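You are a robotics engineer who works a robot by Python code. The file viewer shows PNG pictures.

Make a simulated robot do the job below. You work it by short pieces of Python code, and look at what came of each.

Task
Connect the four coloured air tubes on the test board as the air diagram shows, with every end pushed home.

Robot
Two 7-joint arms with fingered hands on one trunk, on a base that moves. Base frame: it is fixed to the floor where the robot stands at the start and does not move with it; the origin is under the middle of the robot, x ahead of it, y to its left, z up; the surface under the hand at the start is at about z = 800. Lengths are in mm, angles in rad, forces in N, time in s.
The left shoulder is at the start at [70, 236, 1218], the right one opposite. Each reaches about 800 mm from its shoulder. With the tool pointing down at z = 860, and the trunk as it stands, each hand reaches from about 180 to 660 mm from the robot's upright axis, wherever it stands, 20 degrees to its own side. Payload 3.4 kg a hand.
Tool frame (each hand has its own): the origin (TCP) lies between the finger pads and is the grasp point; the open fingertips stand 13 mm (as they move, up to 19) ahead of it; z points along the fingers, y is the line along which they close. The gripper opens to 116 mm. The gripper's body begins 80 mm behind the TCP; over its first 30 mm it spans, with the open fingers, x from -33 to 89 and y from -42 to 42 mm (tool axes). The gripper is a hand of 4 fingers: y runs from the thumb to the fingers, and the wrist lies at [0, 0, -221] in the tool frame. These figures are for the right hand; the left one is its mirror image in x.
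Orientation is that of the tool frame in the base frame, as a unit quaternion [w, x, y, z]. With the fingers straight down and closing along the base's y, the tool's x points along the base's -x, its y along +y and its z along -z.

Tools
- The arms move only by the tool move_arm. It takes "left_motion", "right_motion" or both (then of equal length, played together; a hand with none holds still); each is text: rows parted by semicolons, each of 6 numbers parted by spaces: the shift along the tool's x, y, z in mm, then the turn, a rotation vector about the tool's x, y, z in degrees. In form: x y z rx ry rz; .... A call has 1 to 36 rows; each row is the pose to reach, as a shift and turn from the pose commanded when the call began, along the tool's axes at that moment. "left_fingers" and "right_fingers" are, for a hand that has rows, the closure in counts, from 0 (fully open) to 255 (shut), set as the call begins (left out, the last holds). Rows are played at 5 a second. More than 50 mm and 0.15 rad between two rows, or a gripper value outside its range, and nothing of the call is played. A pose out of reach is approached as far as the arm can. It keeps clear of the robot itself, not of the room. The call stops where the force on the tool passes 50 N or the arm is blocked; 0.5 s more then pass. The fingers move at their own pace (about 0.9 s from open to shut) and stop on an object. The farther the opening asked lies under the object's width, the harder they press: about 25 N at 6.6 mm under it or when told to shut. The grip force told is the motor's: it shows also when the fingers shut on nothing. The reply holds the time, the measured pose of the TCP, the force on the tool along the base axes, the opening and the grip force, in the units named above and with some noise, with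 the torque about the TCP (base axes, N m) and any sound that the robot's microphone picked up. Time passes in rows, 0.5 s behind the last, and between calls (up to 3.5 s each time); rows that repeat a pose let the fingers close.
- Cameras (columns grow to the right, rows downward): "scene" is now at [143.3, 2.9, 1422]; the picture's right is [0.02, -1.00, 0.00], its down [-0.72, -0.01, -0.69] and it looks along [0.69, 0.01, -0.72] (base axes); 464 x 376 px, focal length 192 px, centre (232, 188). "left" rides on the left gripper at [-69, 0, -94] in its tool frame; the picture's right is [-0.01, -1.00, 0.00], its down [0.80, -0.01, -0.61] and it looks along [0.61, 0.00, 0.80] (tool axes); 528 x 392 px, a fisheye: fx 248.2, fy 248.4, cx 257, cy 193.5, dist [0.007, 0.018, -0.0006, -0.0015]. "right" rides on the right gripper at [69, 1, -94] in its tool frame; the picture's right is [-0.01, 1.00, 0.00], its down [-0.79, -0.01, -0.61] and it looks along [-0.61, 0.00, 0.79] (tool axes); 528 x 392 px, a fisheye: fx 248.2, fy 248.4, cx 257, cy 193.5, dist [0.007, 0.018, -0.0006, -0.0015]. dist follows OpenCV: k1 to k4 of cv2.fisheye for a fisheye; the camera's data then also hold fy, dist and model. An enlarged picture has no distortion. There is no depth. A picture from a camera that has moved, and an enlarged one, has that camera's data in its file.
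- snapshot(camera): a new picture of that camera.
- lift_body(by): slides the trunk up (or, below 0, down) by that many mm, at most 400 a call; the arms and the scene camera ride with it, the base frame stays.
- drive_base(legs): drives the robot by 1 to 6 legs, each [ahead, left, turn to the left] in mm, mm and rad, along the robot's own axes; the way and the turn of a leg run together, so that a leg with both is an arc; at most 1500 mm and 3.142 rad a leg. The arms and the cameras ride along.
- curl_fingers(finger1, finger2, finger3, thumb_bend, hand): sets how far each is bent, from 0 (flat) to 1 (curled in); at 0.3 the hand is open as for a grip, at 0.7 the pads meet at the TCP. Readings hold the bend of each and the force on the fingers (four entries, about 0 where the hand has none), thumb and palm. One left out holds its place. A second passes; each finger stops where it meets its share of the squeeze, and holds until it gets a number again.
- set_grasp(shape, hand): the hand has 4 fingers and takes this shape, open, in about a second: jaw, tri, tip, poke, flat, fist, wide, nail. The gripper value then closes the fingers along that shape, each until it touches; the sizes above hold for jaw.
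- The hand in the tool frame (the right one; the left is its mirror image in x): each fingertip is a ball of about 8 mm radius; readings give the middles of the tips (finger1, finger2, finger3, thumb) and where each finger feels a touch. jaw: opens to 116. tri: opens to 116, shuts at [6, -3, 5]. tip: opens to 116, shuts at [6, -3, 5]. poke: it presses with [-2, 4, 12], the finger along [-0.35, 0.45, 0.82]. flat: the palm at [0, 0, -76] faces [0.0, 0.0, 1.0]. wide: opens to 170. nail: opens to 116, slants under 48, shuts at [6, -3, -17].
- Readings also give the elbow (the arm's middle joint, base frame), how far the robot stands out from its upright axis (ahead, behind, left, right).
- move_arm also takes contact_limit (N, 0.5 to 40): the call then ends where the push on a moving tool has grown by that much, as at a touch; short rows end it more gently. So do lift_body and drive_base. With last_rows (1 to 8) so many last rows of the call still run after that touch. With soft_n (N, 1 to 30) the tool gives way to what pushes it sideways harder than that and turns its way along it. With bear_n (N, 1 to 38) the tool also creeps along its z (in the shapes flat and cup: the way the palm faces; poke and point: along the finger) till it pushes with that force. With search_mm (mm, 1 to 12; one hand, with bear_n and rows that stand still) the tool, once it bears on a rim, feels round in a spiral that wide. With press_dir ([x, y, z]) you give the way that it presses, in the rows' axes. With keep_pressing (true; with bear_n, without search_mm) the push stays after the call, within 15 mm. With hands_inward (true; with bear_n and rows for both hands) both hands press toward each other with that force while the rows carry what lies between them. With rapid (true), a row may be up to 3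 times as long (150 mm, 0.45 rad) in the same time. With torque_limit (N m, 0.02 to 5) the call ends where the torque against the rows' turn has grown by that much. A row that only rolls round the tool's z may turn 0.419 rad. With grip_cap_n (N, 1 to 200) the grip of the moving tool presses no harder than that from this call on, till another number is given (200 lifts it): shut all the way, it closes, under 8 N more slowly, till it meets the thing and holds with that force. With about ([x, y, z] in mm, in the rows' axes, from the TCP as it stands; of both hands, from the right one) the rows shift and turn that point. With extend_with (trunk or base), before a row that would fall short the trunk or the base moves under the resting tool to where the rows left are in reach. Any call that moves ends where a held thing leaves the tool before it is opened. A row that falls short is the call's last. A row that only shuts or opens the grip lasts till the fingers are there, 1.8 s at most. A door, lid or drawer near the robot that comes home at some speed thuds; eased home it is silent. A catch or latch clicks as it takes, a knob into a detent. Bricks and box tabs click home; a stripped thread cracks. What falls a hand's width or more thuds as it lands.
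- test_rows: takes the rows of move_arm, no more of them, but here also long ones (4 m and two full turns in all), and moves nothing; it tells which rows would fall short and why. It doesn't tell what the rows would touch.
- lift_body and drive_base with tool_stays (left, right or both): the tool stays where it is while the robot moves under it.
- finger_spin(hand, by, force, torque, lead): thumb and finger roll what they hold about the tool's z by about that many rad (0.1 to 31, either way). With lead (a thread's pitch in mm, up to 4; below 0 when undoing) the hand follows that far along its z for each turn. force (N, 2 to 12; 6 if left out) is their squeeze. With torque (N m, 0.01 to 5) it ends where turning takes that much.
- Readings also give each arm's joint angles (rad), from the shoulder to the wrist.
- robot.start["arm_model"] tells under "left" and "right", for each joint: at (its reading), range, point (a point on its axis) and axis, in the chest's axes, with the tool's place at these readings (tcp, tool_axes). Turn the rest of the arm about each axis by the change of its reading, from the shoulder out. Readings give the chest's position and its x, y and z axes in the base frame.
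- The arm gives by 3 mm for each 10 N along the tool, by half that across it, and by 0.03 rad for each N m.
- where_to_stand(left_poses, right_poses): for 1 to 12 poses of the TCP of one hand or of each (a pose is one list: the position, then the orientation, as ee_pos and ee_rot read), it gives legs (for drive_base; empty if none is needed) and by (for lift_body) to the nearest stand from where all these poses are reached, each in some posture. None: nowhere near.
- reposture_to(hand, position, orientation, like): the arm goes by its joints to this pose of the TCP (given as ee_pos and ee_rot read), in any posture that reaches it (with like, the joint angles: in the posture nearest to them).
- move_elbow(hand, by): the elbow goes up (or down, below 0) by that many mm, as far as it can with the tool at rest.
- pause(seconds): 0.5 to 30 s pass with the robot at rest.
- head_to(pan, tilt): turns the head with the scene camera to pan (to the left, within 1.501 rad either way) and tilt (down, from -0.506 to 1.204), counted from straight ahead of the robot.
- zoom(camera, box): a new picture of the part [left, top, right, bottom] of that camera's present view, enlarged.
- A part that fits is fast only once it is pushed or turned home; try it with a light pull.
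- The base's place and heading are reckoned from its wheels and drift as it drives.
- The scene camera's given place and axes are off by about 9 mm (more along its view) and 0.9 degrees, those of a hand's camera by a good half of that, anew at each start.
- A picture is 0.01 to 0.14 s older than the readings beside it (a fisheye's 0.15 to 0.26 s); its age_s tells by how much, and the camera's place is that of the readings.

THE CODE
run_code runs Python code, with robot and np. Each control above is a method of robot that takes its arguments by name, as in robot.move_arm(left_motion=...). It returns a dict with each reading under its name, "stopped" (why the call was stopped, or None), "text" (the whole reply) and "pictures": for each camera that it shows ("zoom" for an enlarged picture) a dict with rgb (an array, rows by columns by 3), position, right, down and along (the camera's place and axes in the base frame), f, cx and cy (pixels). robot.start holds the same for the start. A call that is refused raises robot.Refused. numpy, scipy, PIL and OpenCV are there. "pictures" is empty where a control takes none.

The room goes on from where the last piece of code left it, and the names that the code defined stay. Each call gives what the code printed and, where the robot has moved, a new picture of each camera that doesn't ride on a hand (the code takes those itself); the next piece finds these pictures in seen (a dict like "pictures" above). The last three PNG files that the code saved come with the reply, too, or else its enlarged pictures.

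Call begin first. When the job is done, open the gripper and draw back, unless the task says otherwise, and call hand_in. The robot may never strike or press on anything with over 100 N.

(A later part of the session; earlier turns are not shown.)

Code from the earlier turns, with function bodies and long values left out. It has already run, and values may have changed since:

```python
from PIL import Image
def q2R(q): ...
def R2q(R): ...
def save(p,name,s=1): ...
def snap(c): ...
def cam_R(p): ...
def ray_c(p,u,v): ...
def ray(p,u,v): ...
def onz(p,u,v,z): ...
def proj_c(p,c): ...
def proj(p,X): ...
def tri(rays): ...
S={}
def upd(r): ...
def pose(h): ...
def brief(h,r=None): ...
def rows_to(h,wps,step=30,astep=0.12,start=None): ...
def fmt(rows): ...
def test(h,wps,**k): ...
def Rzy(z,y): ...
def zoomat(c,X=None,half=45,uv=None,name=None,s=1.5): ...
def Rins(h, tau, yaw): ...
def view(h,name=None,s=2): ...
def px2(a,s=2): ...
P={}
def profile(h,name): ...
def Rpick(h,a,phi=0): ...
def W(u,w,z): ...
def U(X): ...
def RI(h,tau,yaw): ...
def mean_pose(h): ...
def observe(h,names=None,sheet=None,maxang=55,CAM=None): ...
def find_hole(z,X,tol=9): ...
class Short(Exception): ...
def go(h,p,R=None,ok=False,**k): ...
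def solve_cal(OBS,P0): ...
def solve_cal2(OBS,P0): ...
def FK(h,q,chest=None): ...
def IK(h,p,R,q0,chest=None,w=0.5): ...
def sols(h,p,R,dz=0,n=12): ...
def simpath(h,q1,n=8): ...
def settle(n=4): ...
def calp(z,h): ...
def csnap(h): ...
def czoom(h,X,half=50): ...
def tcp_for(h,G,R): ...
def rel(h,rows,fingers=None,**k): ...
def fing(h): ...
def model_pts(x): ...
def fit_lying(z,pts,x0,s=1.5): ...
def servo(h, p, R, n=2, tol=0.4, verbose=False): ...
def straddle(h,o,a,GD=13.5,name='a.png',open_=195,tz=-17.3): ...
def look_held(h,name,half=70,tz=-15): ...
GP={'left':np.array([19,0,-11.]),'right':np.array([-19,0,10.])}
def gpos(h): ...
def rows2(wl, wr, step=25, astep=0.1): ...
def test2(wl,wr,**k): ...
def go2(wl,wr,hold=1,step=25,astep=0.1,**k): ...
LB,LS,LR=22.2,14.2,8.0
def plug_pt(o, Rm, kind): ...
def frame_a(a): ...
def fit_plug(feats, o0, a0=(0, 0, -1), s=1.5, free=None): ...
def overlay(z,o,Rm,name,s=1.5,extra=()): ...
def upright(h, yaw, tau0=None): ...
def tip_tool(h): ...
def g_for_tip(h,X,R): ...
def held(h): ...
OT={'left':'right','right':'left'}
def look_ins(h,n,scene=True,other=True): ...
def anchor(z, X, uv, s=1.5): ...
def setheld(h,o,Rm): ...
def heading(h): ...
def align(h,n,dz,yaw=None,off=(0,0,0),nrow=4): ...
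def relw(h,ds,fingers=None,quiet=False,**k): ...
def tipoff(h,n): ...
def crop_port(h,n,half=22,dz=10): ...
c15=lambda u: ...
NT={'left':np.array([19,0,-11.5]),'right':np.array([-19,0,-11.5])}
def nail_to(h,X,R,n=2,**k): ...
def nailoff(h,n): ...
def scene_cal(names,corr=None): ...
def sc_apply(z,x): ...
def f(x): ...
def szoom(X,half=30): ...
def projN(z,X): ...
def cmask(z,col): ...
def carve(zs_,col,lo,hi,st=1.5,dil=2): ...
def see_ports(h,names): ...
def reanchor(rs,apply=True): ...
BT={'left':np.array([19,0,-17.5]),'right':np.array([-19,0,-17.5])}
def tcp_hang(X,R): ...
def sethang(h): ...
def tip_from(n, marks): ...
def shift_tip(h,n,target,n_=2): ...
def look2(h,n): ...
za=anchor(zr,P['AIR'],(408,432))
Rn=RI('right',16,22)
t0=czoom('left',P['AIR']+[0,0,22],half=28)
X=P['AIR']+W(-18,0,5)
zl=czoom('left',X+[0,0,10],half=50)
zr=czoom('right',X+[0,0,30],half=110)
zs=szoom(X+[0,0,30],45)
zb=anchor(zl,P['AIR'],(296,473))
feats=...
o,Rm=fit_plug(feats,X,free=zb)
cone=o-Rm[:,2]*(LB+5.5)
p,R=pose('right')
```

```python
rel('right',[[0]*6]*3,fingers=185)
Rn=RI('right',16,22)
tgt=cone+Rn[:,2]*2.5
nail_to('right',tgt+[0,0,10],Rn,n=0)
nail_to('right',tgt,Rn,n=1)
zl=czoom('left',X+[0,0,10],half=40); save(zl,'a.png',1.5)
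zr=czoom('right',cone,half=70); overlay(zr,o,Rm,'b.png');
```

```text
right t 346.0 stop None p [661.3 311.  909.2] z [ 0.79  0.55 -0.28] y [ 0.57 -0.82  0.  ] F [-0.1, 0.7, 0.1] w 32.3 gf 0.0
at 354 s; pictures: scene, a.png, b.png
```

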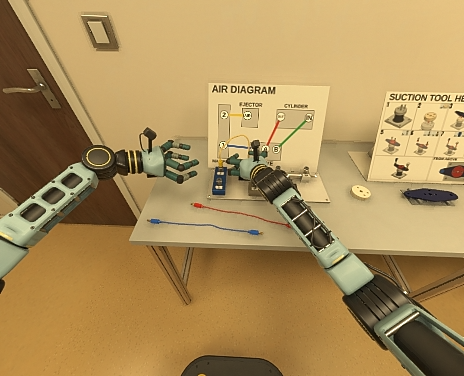

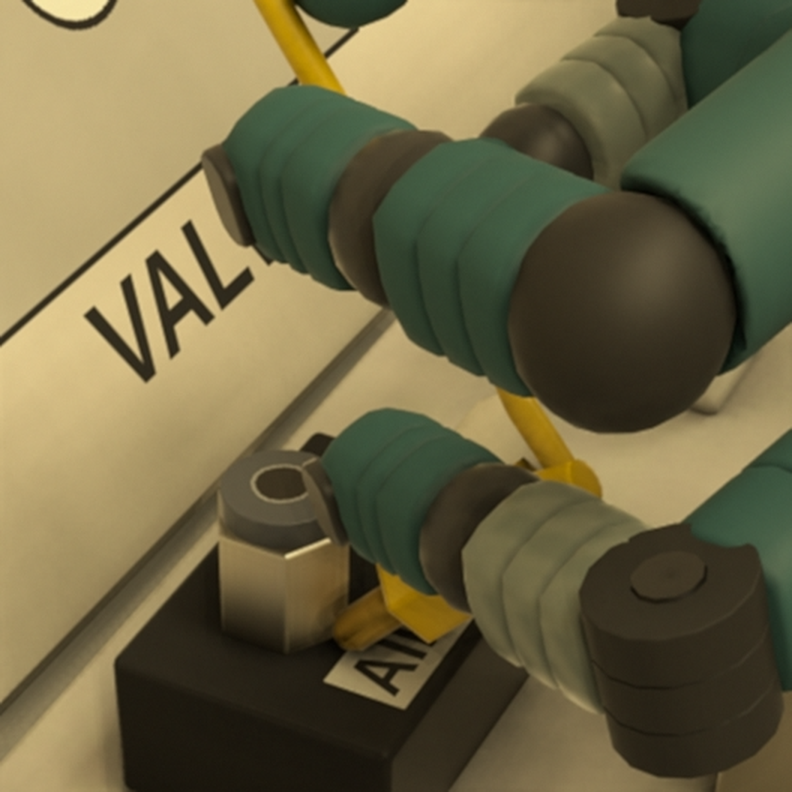

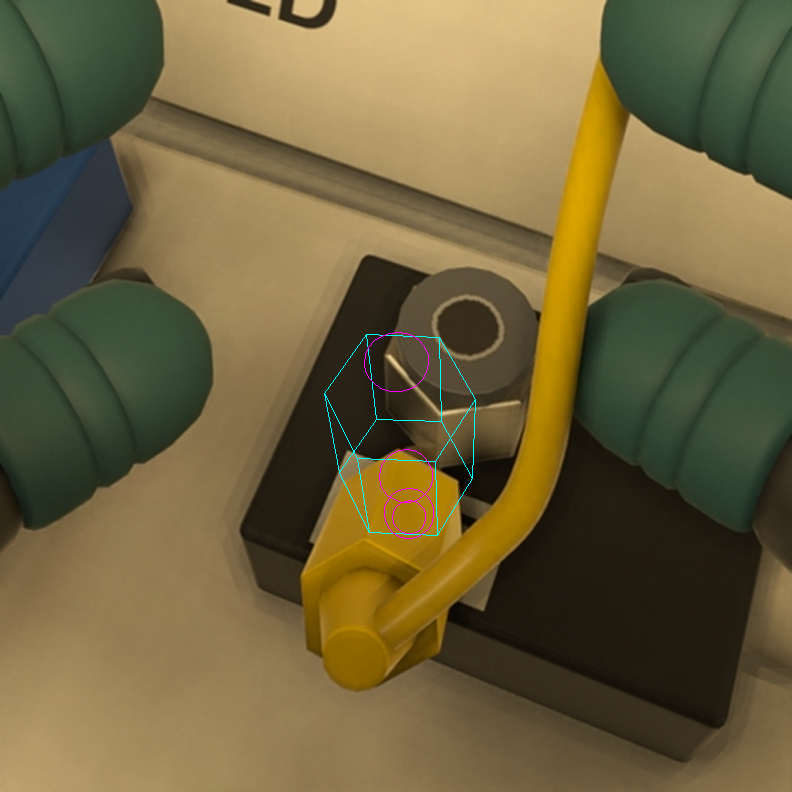

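```python
def tri_poly(zA,poly,zB,pts,sA=1.5,sB=1.5):
    poly=np.array(poly,float); dense=np.vstack([np.linspace(poly[i],poly[i+1],30) for i in range(len(poly)-1)])
    ra=[ray(zA,*px2(u,sA)) for u in dense]; out=[]
    for q in pts:
        rb=ray(zB,*px2(q,sB)); c=[tri([r,rb]) for r in ra]; i=int(np.argmin([e[0] for X,e in c])); out.append(c[i][0])
        print(q,'->',dense[i].round(),U(c[i][0]),'res %.1f'%c[i][1][0],'right tool',pose('right')[1].T@(c[i][0]-pose('right')[0]))
    return out
zb=anchor(zl,P['AIR'],(281,483))
zw=czoom('right',cone+[0,0,25],half=120); save(zw,'a.png',1.5)
out=tri_poly(zr,[(362,650),(450,585),(520,515),(548,430),(565,290),(595,150),(622,60),(650,-20)],zb,[(572,478),(540,435),(510,395),(330,85),(300,50),(268,0)])
zs=szoom(cone+[0,0,40],50); save(zs,'c.png',2)
```

```text
anchor shift [1.44 0.4  0.93]
(572, 478) -> [374. 641.] [657.53 141.15 865.55] res 0.0 right tool [-35.69  -0.45 -33.45]
(540, 435) -> [444. 589.] [663.89 136.78 866.86] res 0.1 right tool [-33.25   5.98 -29.73]
(510, 395) -> [498. 537.] [669.65 133.63 868.83] res 0.0 right tool [-30.21  11.06 -26.27]
(330, 85) -> [604. 119.] [694.57 135.01 902.43] res 0.1 right tool [  8.61  19.09 -12.84]
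(300, 50) -> [622.  60.] [698.49 135.06 905.59] res 0.0 right tool [ 12.66  20.51 -10.19]
(268, 0) -> [647. -12.] [702.75 134.79 910.15] res 0.0 right tool [18.1  22.35 -7.75]
at 354 s; pictures: a.png, c.png
```

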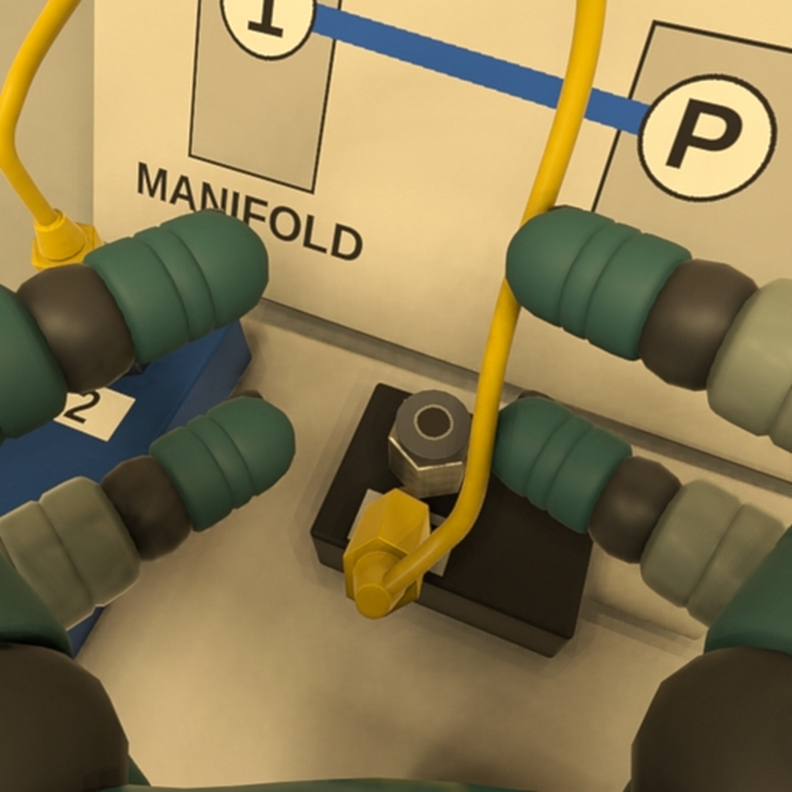

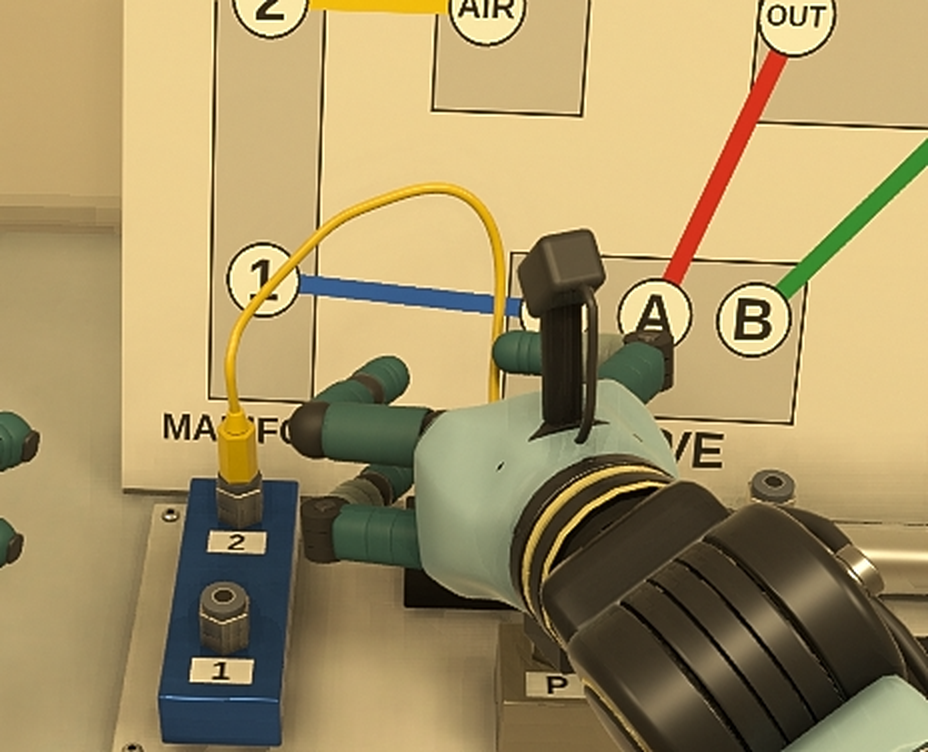

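```python
rel('right',[[0,2.5,-1.5,0,0,0],[0,5,-3,0,0,0],[0,5,-3,0,0,0]],fingers=210)
rel('right',[[0,2.5,0,0,0,0],[0,4,0,0,0,0],[0,4,0,0,0,0]],fingers=232)
t0=czoom('right',cone,half=90)
rel('right',[[0]*6]*5,fingers=255); fing('right')
t1=czoom('right',cone,half=90)
Image.fromarray(np.hstack([t0['rgb'],t1['rgb']]).astype(np.uint8)).save('a.png')
```

```text
right t 355.0 stop None p [647.  299.3 890.7] z [ 0.79  0.55 -0.28] y [ 0.57 -0.82 -0.  ] F [0.4, 0.1, -0.5] w 19.5 gf 0.1
right t 356.1 stop None p [648.9 294.5 891.5] z [ 0.79  0.55 -0.28] y [ 0.57 -0.82 -0.  ] F [-0.5, -0.7, 0.0] w 10.1 gf 0.2
right t 357.8 stop None p [648.7 294.4 891.7] z [ 0.79  0.55 -0.28] y [ 0.57 -0.82 -0.  ] F [-0.1, -0.2, -0.1] w 0.0 gf 24.9
  tips [[18.7, 6.9, -15.8], [-18.9, 5.8, -16.4], [-19.4, -6.3, -16.9], [18.7, -4.0, -16.1]] 
  ff [0.0, 0.0, 0.0, 0.0, 0.0, 0.1] touch [None, [-13.7, 15.9, -8.5], None, None] bend [0.76, 0.76, 0.76, 0.58] M [0.03, 0.03, 0.02]
at 358 s; pictures: scene, a.png
```

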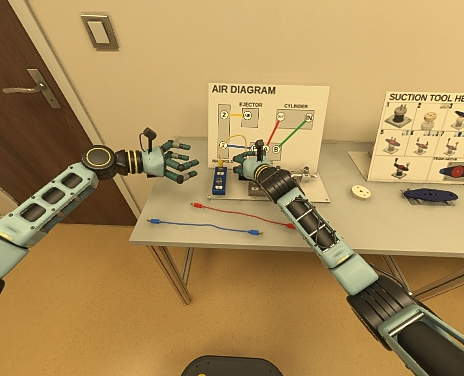

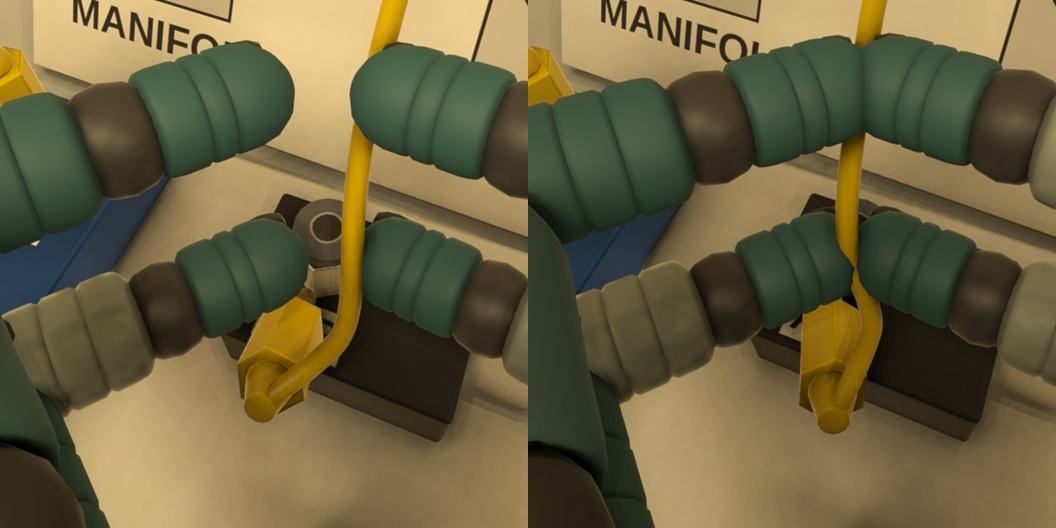

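```python
GP['right']=BT['right'].copy(); GP['left']=BT['left'].copy()
def gto(h,wl_,**k):
    wps=[(X-R@GP[h],R) for X,R in wl_]
    t=test(h,wps,step=30,astep=0.1)
    if 'fall short' in t: print(t); raise Short()
    r=go(h,None,wps=wps,quiet=True,**k); print(h,U(gpos(h)),S[h+'_joint angles'],U(np.array(S[h+'_elbow'])),r['stopped']); return r
g0=gpos('right'); print(U(g0))
gto('right',[(g0+W(-3,0,25),Rn),(g0+W(-8,-5,65),Rn)],step=8,hold=2)
t0=czoom('left',gpos('right')-[0,0,20],half=60); save(t0,'a.png',1.2)
gto('right',[(W(640,85,965),RI('right',16,55))],step=8,astep=0.06,hold=2)
settle(3)
zl=czoom('left',gpos('right')+W(10,30,-10),half=90); save(zl,'b.png',1.5)
zs=szoom(gpos('right')+W(10,60,-10),60); save(zs,'c.png',2)
```

```text
[677.12 136.15 878.25]
right [668.45 132.68 942.01] [0.731, 0.208, -0.663, 1.576, 0.152, -0.805, 2.018] [ 267.64 -120.49  905.6 ] None
right [640.63  85.59 964.38] [0.885, 0.578, -0.721, 1.511, 1.515, -0.703, 1.018] [ 269.94 -216.55  959.7 ] None
at 365 s; pictures: scene, a.png, b.png, c.png
```

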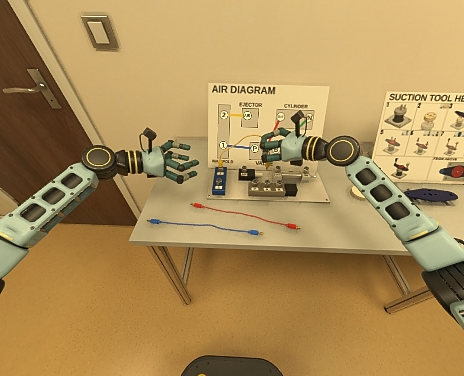

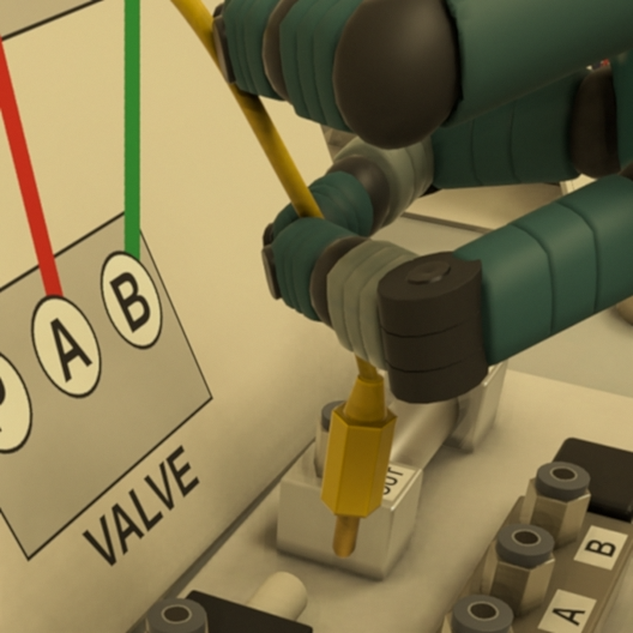

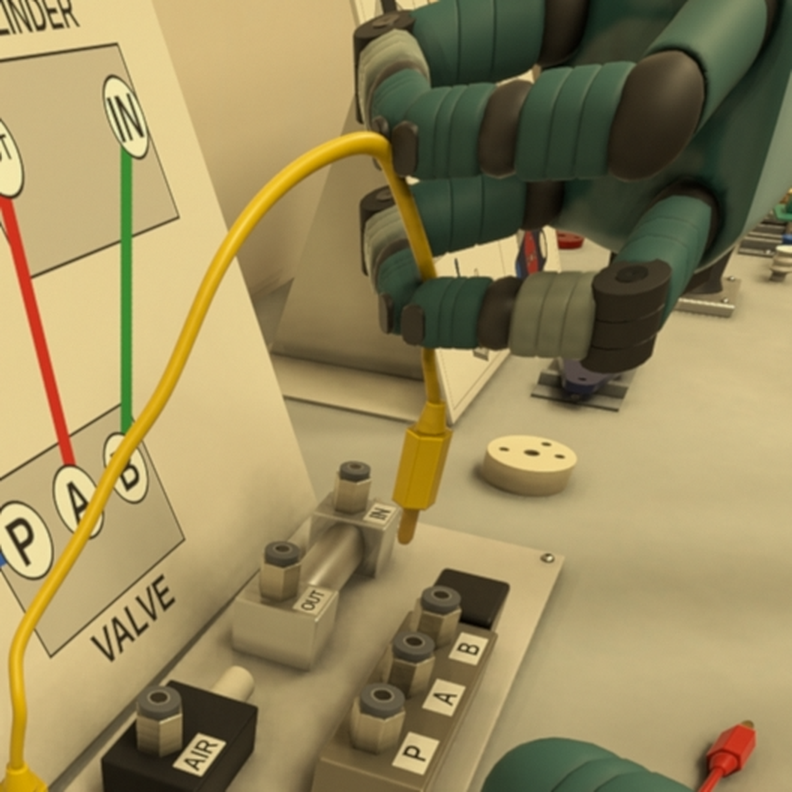

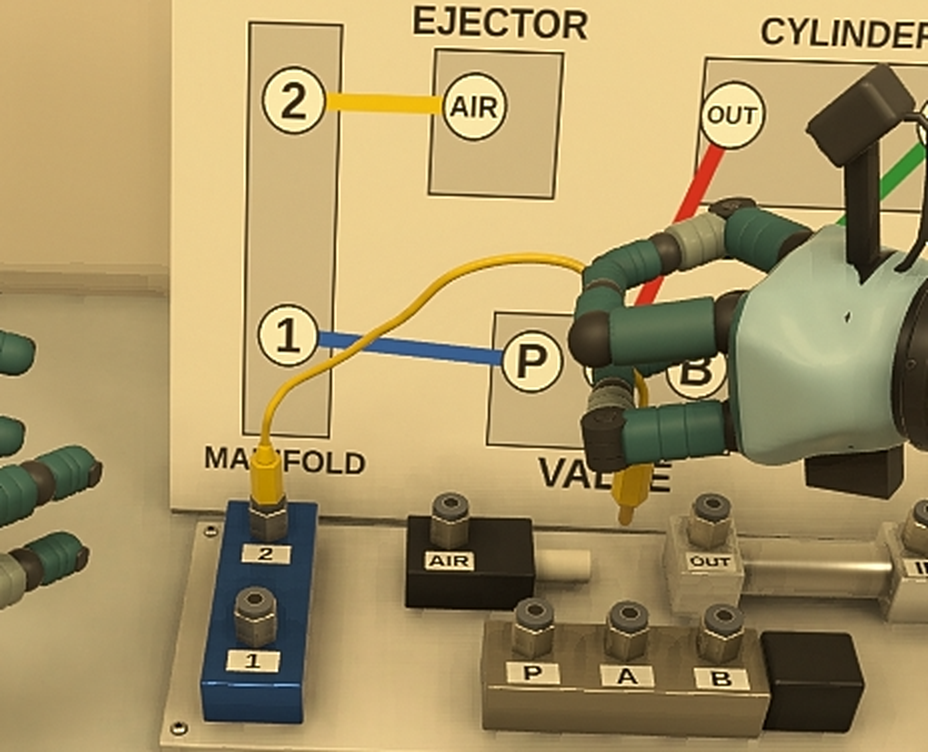

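```python
rel('left',[[0]*6]*5,fingers=255,grip_cap_n=200); fing('left')
r=upd(robot.curl_fingers(hand='left',finger2=0.58,finger3=0.58)); print(r['left_shape'],r['left_finger_force']); fing('left')
r=rel('left',[[0]*6],fingers=255); print(r['left_shape']); fing('left')
r=rel('left',[[0]*6]*3); print(r['left_shape']); fing('left')
```

```text
left t 368.3 stop None p [517.7 424.6 948. ] z [ 0.63 -0.73 -0.26] y [ 0.76  0.65 -0.  ] F [0.1, -0.7, -0.4] w 0.1 gf 24.5
  tips [[-18.6, 5.5, -18.3], [18.6, 4.5, -18.9], [18.7, -6.1, -19.5], [-19.3, -4.2, -18.7]] 
  ff [0.1, 0.0, 0.1, 0.0, 0.0, 0.1] touch [None, [22.4, 3.2, -9.3], [23.1, -4.5, -10.3], None] bend [0.76, 0.78, 0.77, 0.57] M [0.0, 0.0, -0.02]
fingers 0.0
  tips [[-18.6, 5.5, -18.3], [18.7, 14.0, -3.0], [18.5, -15.2, -3.4], [-19.3, -4.2, -18.7]] 
  ff [0.1, 0.0, 0.0, 0.0, 0.1, 0.0] touch [None, [22.4, 3.2, -9.3], [23.1, -4.5, -10.3], None] bend [0.76, 0.68, 0.68, 0.57] M [0.04, 0.02, -0.04]
left t 370.7 stop None p [517.7 424.6 948. ] z [ 0.63 -0.73 -0.26] y [ 0.76  0.65 -0.  ] F [0.3, -0.6, 0.1] w 11.5 gf 0.1
nail
  tips [[-19.3, 6.7, -15.7], [19.5, 28.4, -14.0], [19.1, -29.2, -13.1], [-18.5, -5.8, -15.7]] 
  ff [0.0, 0.1, 0.1, 0.0, 0.1, 0.0] touch [None, [22.4, 3.2, -9.3], [23.1, -4.5, -10.3], None] bend [0.75, 0.58, 0.58, 0.56] M [0.03, -0.01, 0.03]
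left t 372.0 stop None p [517.8 424.6 948. ] z [ 0.63 -0.73 -0.26] y [ 0.76  0.65 -0.  ] F [0.4, 0.0, 0.4] w 0.0 gf 0.0
nail
  tips [[-19.3, 6.7, -15.7], [18.4, 12.3, -17.8], [19.0, -13.0, -17.3], [-18.5, -5.8, -15.7]] 
  ff [0.0, 0.2, 0.0, 0.0, 0.0, 0.0] touch [None, [22.4, 3.2, -9.3], [23.1, -4.5, -10.3], None] bend [0.75, 0.72, 0.72, 0.56] M [-0.01, 0.0, -0.02]
at 372 s; pictures: scene
```

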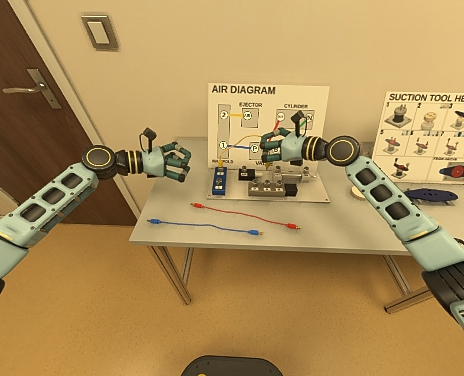

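```python
rel('left',[[0]*6]*3,fingers=120)
Xt,e_=tri([ray(zl,*px2((405,538),1.5)),ray(zs,*px2((625,519),2))]); print(U(Xt),e_)
hang=Xt-gpos('right'); print(U(hang))
Rh=RI('right',16,24); hang=Rh@pose('right')[1].T@hang
gto('right',[(P['AIR']+W(-20,-10,35)-hang,Rh),(P['AIR']+W(0,0,12)-hang,Rh)],step=8,astep=0.05,hold=2,contact_limit=5)
settle(4); sethang('right')
a_=czoom('left',P['AIR']+[0,0,20],half=30); b_=szoom(P['AIR']+[0,0,15],half=18)
overlay(a_,*held('right'),'a.png',extra=[(P['AIR'],3.6)]); overlay(b_,None,None,'b.png',extra=[(P['AIR'],3.6)]);
```

```text
left t 373.2 stop None p [517.7 424.6 948. ] z [ 0.63 -0.73 -0.26] y [ 0.76  0.65 -0.  ] F [-0.1, -0.8, 0.0] w 61.3 gf 0.0
[632.84  76.86 899.53] [0.7604868782002292, 0.7604868782000064]
[ -7.79  -8.83 -64.62]
right [706.67 148.71 933.54] [0.866, 0.168, -0.744, 1.332, 0.229, -0.668, 2.011] [ 293.52 -104.39  934.6 ] None
in tool [-70.68  -1.38 -14.72] [-0.96 -0.    0.28]
at 380 s; pictures: scene, a.png, b.png
```

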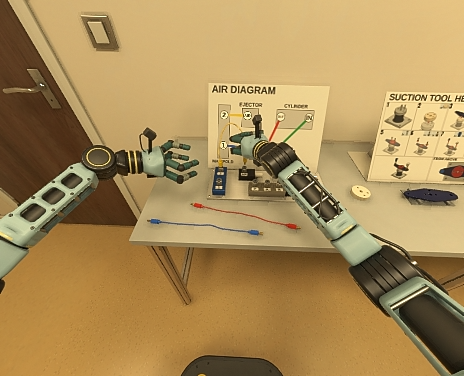

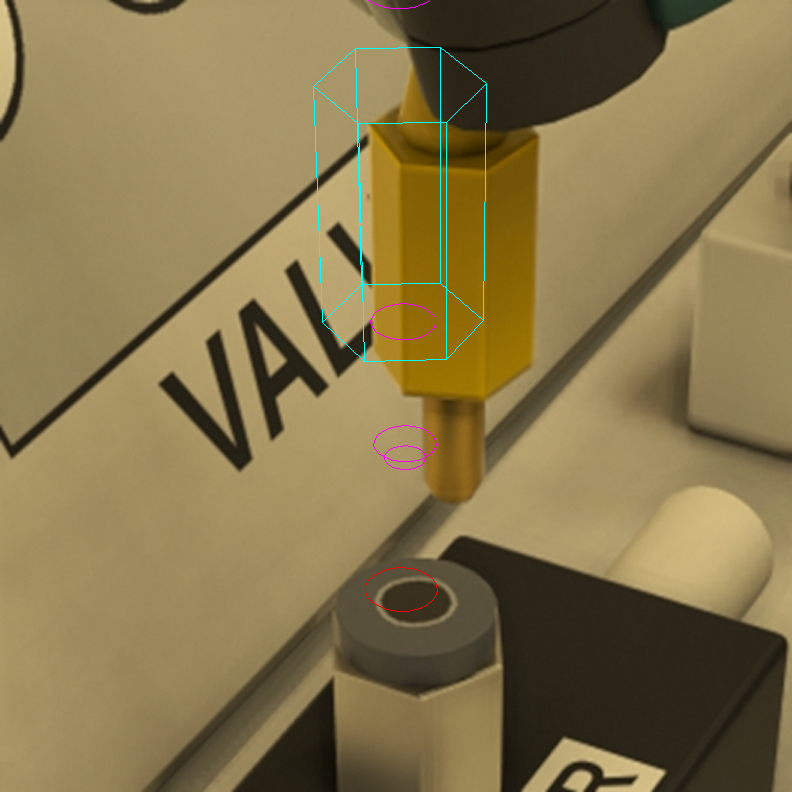

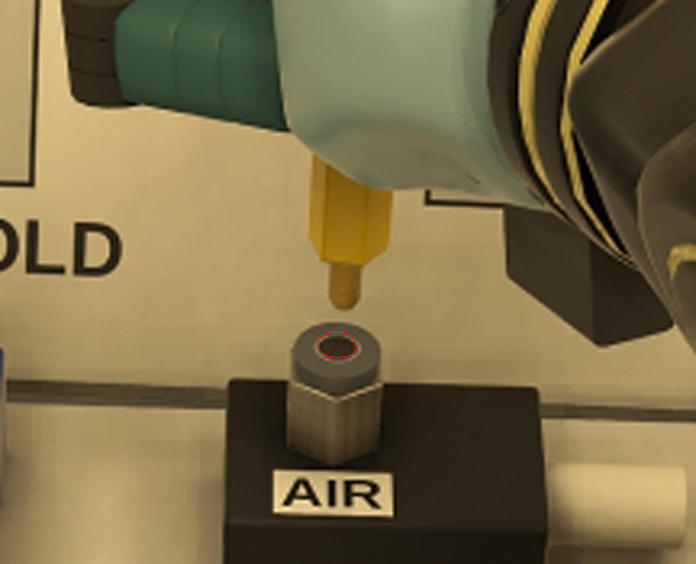

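```python
Xt=tip_from('AIR',[(a_,(416,601),(453,491),1.5),(b_,(337,346),(344,302),1.5)])
hang=Xt-gpos('right'); sethang('right')
shift_tip('right','AIR',[0,0,3])
a_,b_=look2('right','AIR')
```

```text
anchor shift [1.57 0.5  0.94]
anchor shift [0.09 0.12 0.14]
tip-port [-3.85 -0.62 13.46] res [0.02 0.02]
in tool [-72.55  -3.08 -17.56] [-0.96 -0.    0.28]
now [ 0.26 -0.39  3.39]
at 388 s; pictures: scene, a.png, b.png
```

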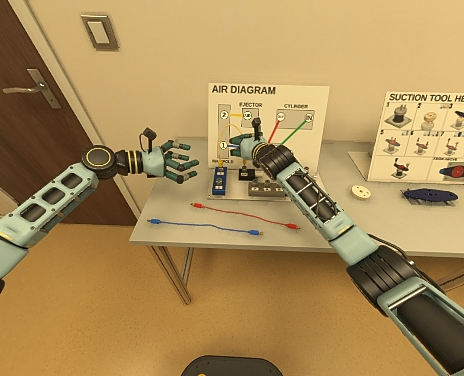

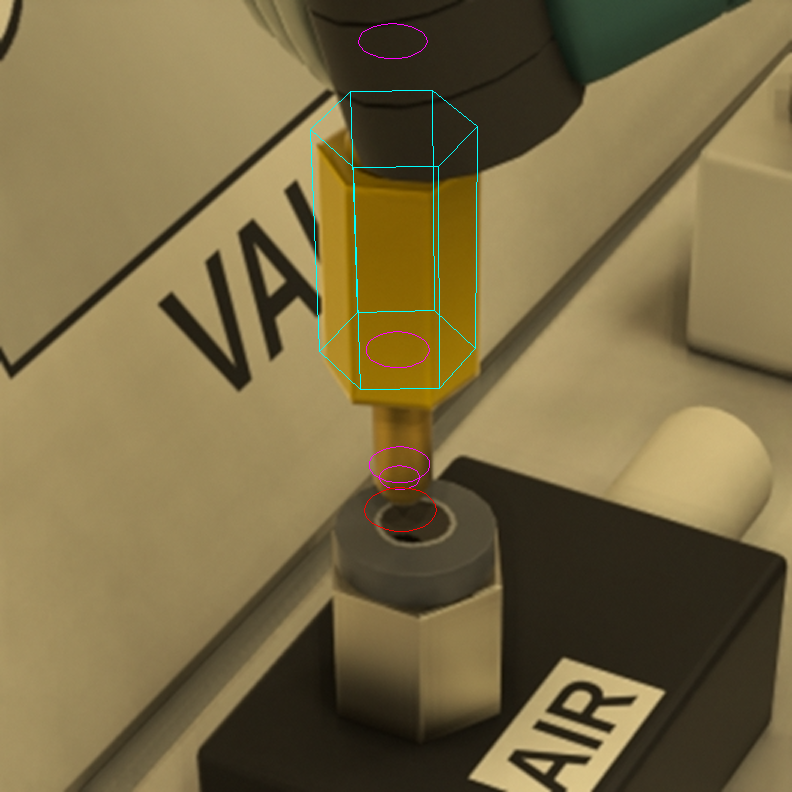

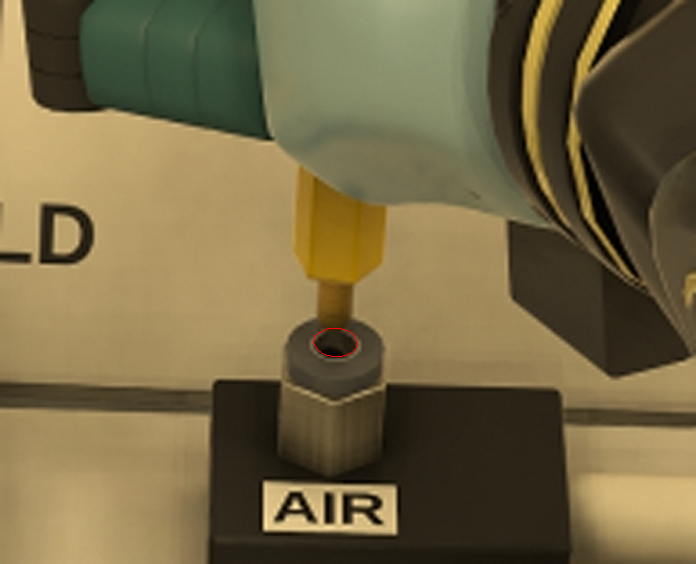

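```python
relw('right',[W(-1.4,-0.3,-d) for d in np.arange(0,12,1.)],contact_limit=3)
settle(2); print(tipoff('right','AIR'),U(S['right_Fm']))
a_,b_=look2('right','AIR')
```

```text
[ 0.88  1.61 -7.87] [-0.21 -0.05  0.15]
at 392 s; pictures: scene, a.png, b.png
```

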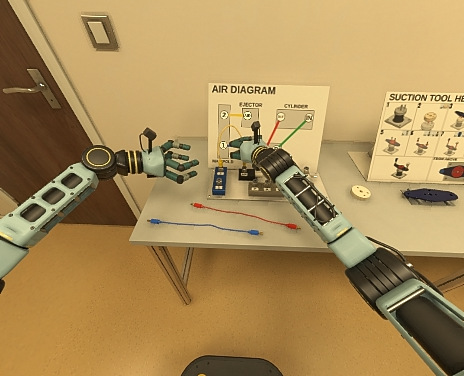

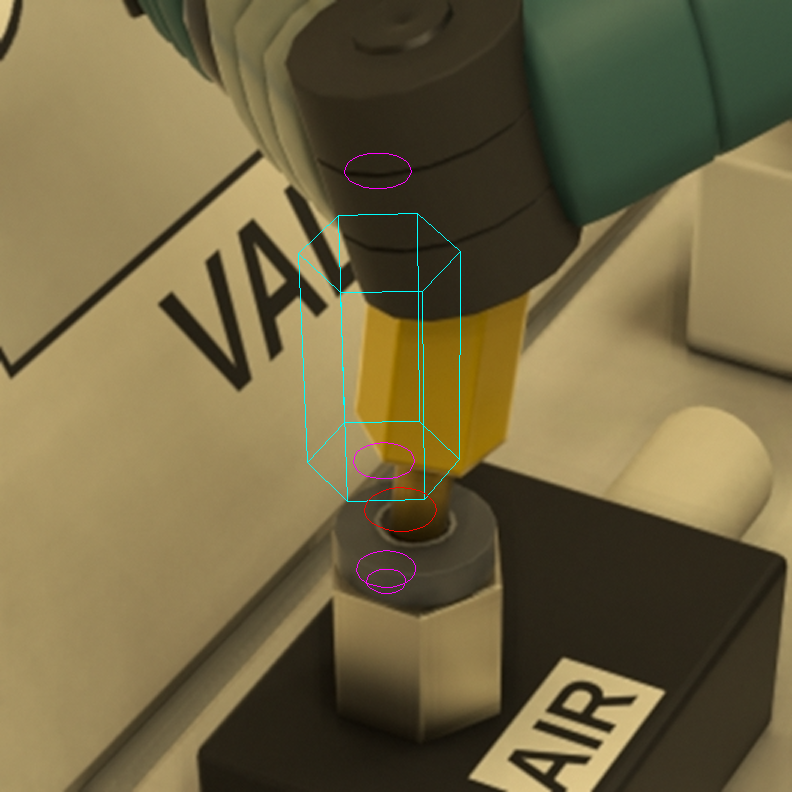

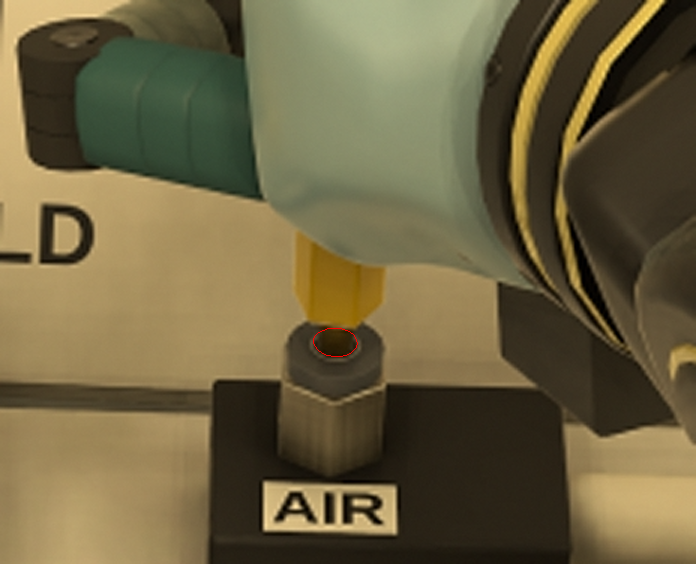

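```python
relw('right',[[0,0,-1],[0,0,-2],[0,0,-3],[0,0,-3]],contact_limit=3); settle(1); print(U(S['right_Fm']))
r=upd(robot.curl_fingers(hand='right',finger2=0.6,finger3=0.6)); fing('right')
settle(3); fing('right'); print(U(S['right_Fm']))
def duo(h,n,name='a.png',dz=25):
    t0=czoom(OT[h],P[n]+[0,0,dz],half=36); t1=czoom(h,P[n]+[0,0,dz+10],half=80)
    Image.fromarray(np.hstack([t0['rgb'],t1['rgb']]).astype(np.uint8)).resize((1584,792),Image.BICUBIC).save(name); return t0,t1
t0,t1=duo('right','AIR')
```

```text
[-0.13 -0.09 -0.19]
  tips [[18.7, 6.9, -15.8], [-19.6, 14.0, -1.8], [-18.5, -14.0, -1.0], [18.1, -3.4, -15.7]] 
  ff [0.0, 0.0, 0.0, 0.1, 0.1, 0.0] touch [None, [-13.7, 15.9, -8.5], None, None] bend [0.76, 0.67, 0.68, 0.59] M [-0.03, -0.01, 0.01]
  tips [[18.7, 6.9, -15.8], [-18.5, 21.9, 5.3], [-18.6, -21.5, 5.5], [18.1, -3.4, -15.7]] 
  ff [0.1, 0.0, 0.1, 0.1, 0.0, 0.1] touch [None, [-13.7, 15.9, -8.5], None, None] bend [0.76, 0.6, 0.6, 0.59] M [-0.01, -0.02, -0.02]
[-0.03 -0.15  0.16]
at 397 s; pictures: scene, a.png
```

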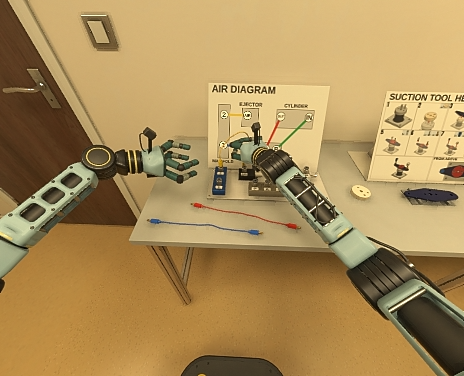

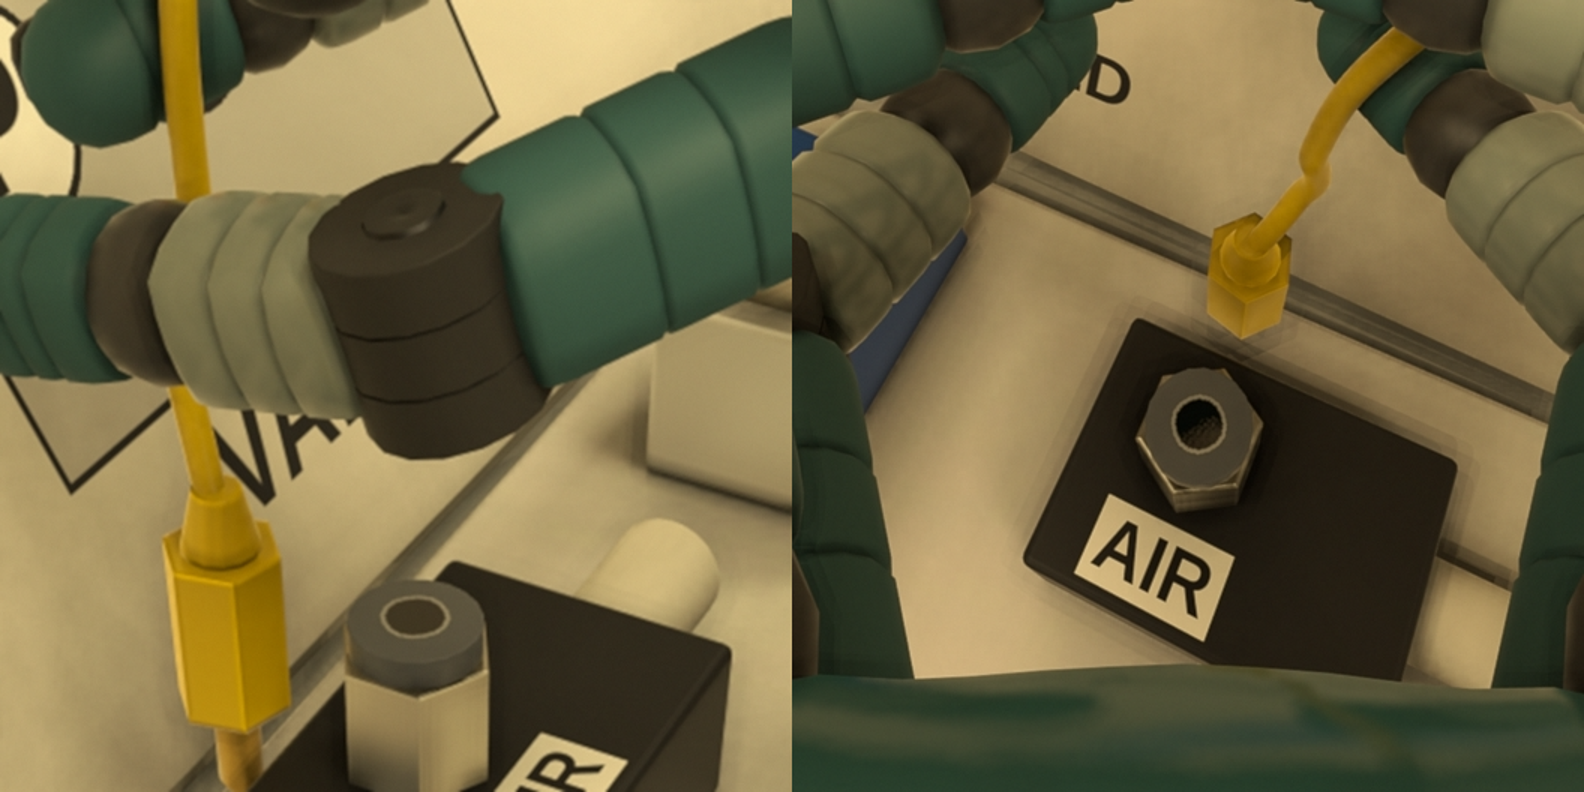

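```python
zs=szoom(W(720,170,910),50); save(zs,'a.png',2)
zl=czoom('left',W(720,160,915),half=100); save(zl,'b.png',1.5)
zr=czoom('right',W(725,150,915),half=130); save(zr,'c.png',1.5)
```

```text
at 398 s; pictures: a.png, b.png, c.png
```

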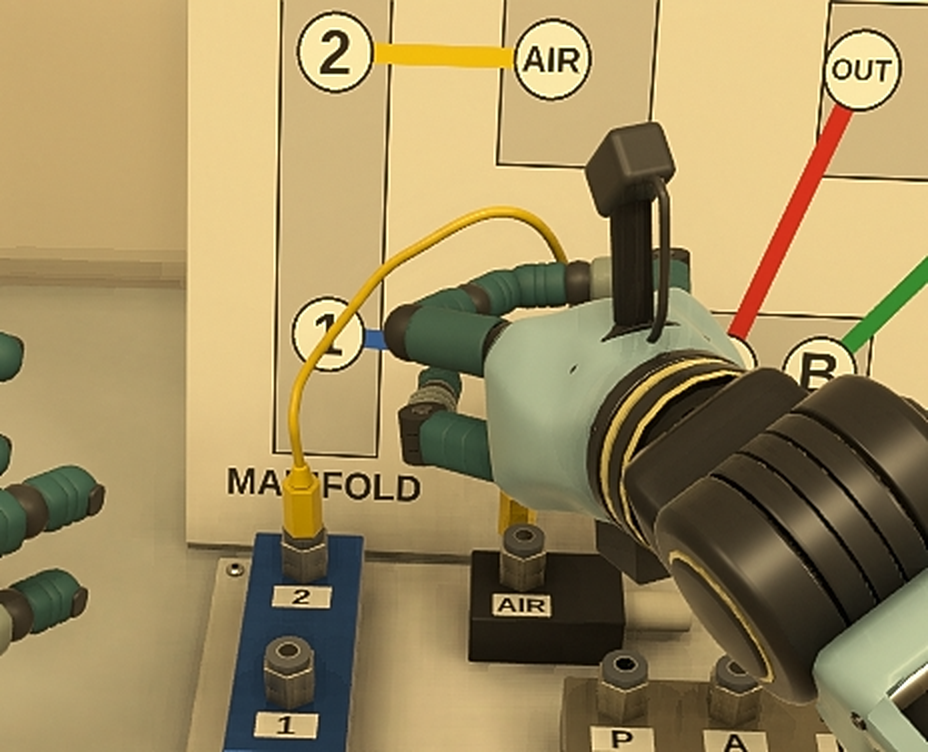

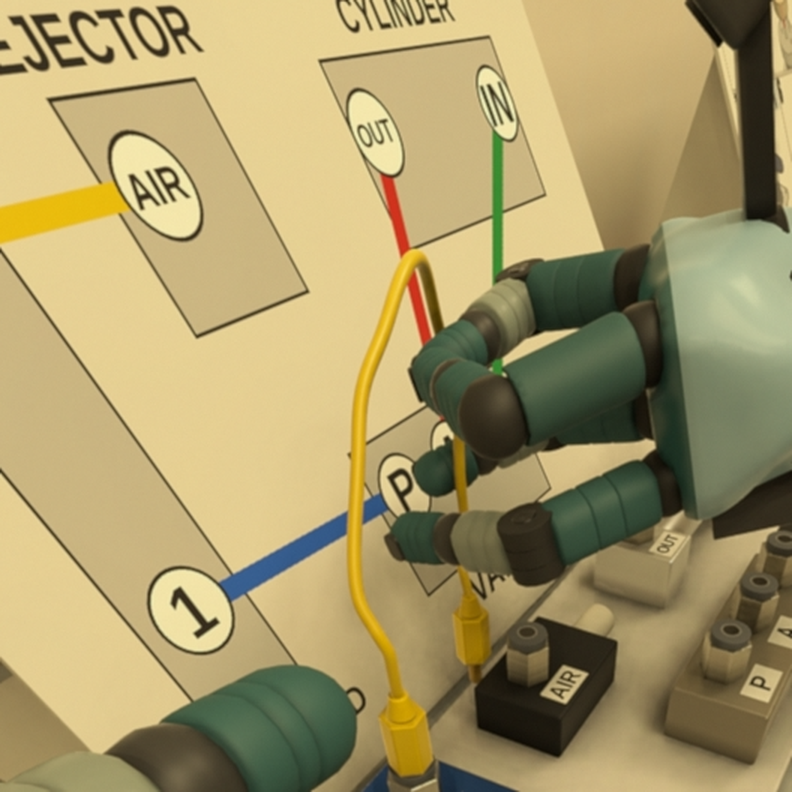

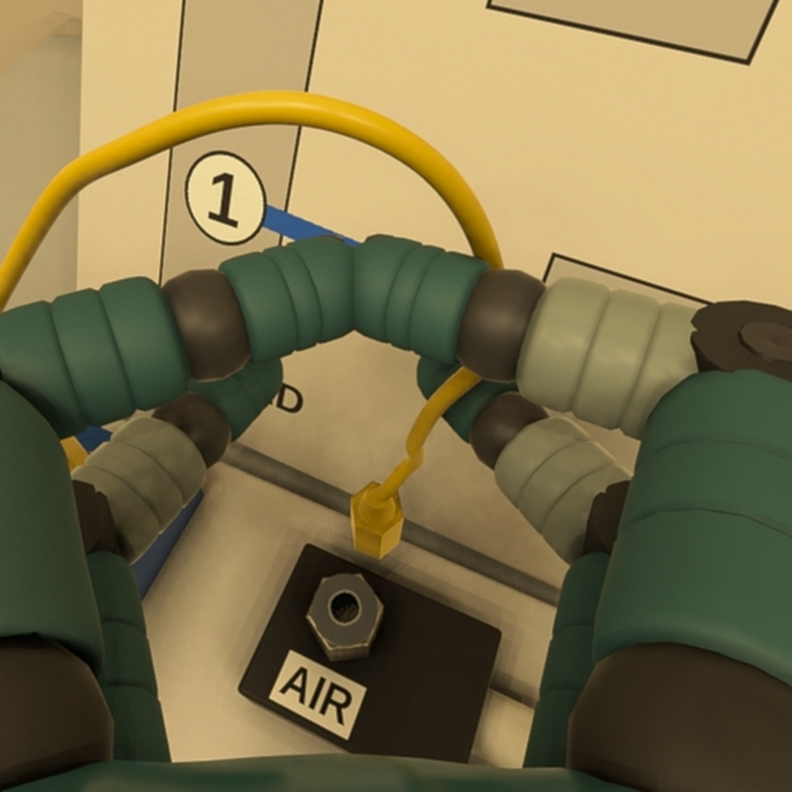

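```python
poly=[(0,300),(35,235),(70,182),(130,148),(200,118),(260,105),(320,110),(380,135),(430,172),(465,215),(490,265),(490,330),(468,377),(435,405),(416,440),(413,462),(378,497)]
out=tri_poly(zr,poly,zl,[(355,520),(356,440),(362,385),(380,335),(398,290),(414,260),(426,275),(436,325),(458,445),(461,500),(470,595)])
out=tri_poly(zr,poly,zs,[(350,315),(385,265),(430,238),(470,218),(505,212),(535,222),(560,255)],sB=2)
print(U(tri([ray(zr,*px2((377,497),1.5)),ray(zl,*px2((470,597),1.5))])[0]))
```

```text
(355, 520) -> [ 12. 278.] [707.46 218.29 931.11] res 0.0 right tool [ 10.21 -62.31   1.56]
(356, 440) -> [ 45. 220.] [712.12 206.59 946.64] res 0.0 right tool [ 24.92 -49.66  -3.31]
(362, 385) -> [ 74. 180.] [714.43 197.7  956.74] res 0.0 right tool [ 34.15 -40.57  -7.6 ]
(380, 335) -> [431. 173.] [744.01 150.21 951.11] res 0.0 right tool [30.59 14.85  1.17]
(398, 290) -> [178. 127.] [715.65 175.38 972.2 ] res 0.0 right tool [ 46.66 -19.66 -19.64]
(414, 260) -> [343. 119.] [723.26 156.27 973.84] res 0.0 right tool [ 47.9    0.9  -20.96]
(426, 275) -> [140. 144.] [707.27 173.82 976.17] res 0.0 right tool [ 48.17 -21.67 -28.7 ]
(436, 325) -> [480. 244.] [730.6  137.89 952.62] res 0.0 right tool [ 27.19  20.58 -15.85]
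(458, 445) -> [451. 391.] [726.81 136.45 916.2 ] res 0.0 right tool [-8.91 20.18 -9.58]
(461, 500) -> [419. 434.] [724.68 140.56 898.5 ] res 0.0 right tool [-25.96  15.49  -4.89]
(470, 595) -> [378. 497.] [720.17 147.2  863.66] res 0.5 right tool [-59.77   7.43   3.5 ]
(350, 315) -> [ 31. 242.] [711.2  212.27 939.79] res 0.0 right tool [ 18.78 -55.25   0.03]
(385, 265) -> [339. 118.] [825.41 206.91 891.25] res 0.0 right tool [  0.38  -3.59 111.49]
(430, 238) -> [186. 124.] [727.23 184.59 962.02] res 0.0 right tool [ 40.9  -23.34  -3.03]
(470, 218) -> [260. 105.] [727.05 170.52 969.95] res 0.4 right tool [ 46.8  -10.55 -10.94]
(505, 212) -> [299. 108.] [717.11 158.61 978.74] res 0.0 right tool [ 51.32  -3.75 -26.78]
(535, 222) -> [  5. 291.] [674.5  149.39 999.64] res 0.0 right tool [ 59.54 -12.78 -73.57]
(560, 255) -> [476. 237.] [728.21 138.24 956.21] res 0.0 right tool [ 30.08  19.29 -18.81]
[720.2  147.48 862.95]
at 398 s; pictures: none, as the robot has not moved
```

```python
r=upd(robot.move_elbow(hand='left',by=-80)); print(r['stopped'],S['left_joint angles'],U(np.array(S['left_elbow'])))
for yaw in(-5,-12):
    R1=RI('left',18,-35); R2=RI('left',18,yaw)
    wps=[(W(600,200,940)-R1@NT['left'],R1),(W(650,125,921)-R1@NT['left'],R1),(P['AIR']+[0,0,50]-R2@NT['left'],R2),(P['AIR']+[0,0,25]-R2@NT['left'],R2)]
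    print(yaw,test('left',wps,step=30,astep=0.1))
    sols('left',*wps[-1])
```

```text
None [0.527, 0.489, -0.155, 1.573, 1.58, -1.159, 0.653] [212.65 516.55 895.6 ]
-5 left hand would fall short: row 7, 8, 9, 10, 11, 12, 13, 14, 15, 16 (row 7: the arm would meet the other arm; short by 12.0 mm and 0.0 rad; another posture of the arm reaches the last pose; with extend_with the robot looks for a place from which the rows are in reach)
left fingertips at the last pose, as now bent (base frame): [[664.0, 335.0, 915.0], [652.0, 334.0, 879.0], [663.0, 258.0, 878.0], [674.0, 260.0, 915.0]]
    [ 1.62  0.08 -2.09  1.21 -2.85  0.9   0.35] elbow [ 342.84  387.59 1092.48]
    [ 0.76 -0.06 -0.74  1.21 -0.4  -0.85  2.45] elbow [270.24 353.25 911.31]
    [ 1.62  0.08 -2.1   1.21  0.29 -0.9  -2.78] elbow [ 342.85  386.74 1093.74]
-12 left hand would fall short: row 7, 8, 9, 10, 11, 12, 13, 14, 15 (row 7: the arm would meet the other arm; short by 12.0 mm and 0.0 rad; another posture of the arm reaches the last pose; with extend_with the robot looks for a place from which the rows are in reach)
left fingertips at the last pose, as now bent (base frame): [[669.0, 333.0, 915.0], [657.0, 334.0, 879.0], [658.0, 257.0, 878.0], [670.0, 257.0, 915.0]]
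    [ 1.77  0.04 -2.34  1.26 -2.86  0.73  0.59] elbow [ 340.58  381.01 1128.59]
    [ 0.74 -0.01 -0.71  1.26 -0.24 -0.75  2.29] elbow [268.01 368.07 906.66]
    [ 1.66  0.13 -2.15  1.26  0.22 -0.77 -2.73] elbow [ 342.4   401.84 1102.48]
at 399 s; pictures: scene
```

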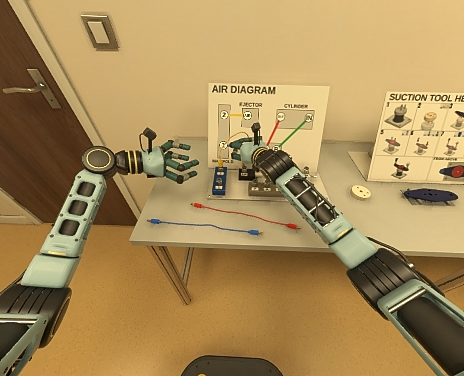

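```python
rel('right',[[0,1,0,0,0,0],[0,3,0,0,0,0],[0,5,0,0,0,0]]+[[0,7,0,0,0,0]]*8,fingers=150); settle(4); fing('right')
zs=szoom(W(720,170,910),50); save(zs,'a.png',2)
zl=czoom('left',W(720,160,915),half=100); save(zl,'b.png',1.5)
zr=czoom('right',W(725,150,915),half=130); save(zr,'c.png',1.5)
```

```text
right t 402.4 stop None p [681.1 311.5 923.3] z [ 0.77  0.58 -0.28] y [ 0.6 -0.8  0. ] F [0.4, 0.7, 0.9] w 47.0 gf 0.0
  tips [[18.7, 28.2, -14.3], [-19.4, 28.1, -14.3], [-19.4, -28.1, -13.6], [18.7, -27.7, -14.1]] 
  ff [0.0, 0.1, 0.1, 0.1, 0.0, 0.0] touch [None, [-13.7, 15.9, -8.5], None, None] bend [0.58, 0.58, 0.58, 0.48] M [-0.01, -0.01, 0.03]
at 405 s; pictures: scene, a.png, b.png, c.png
```

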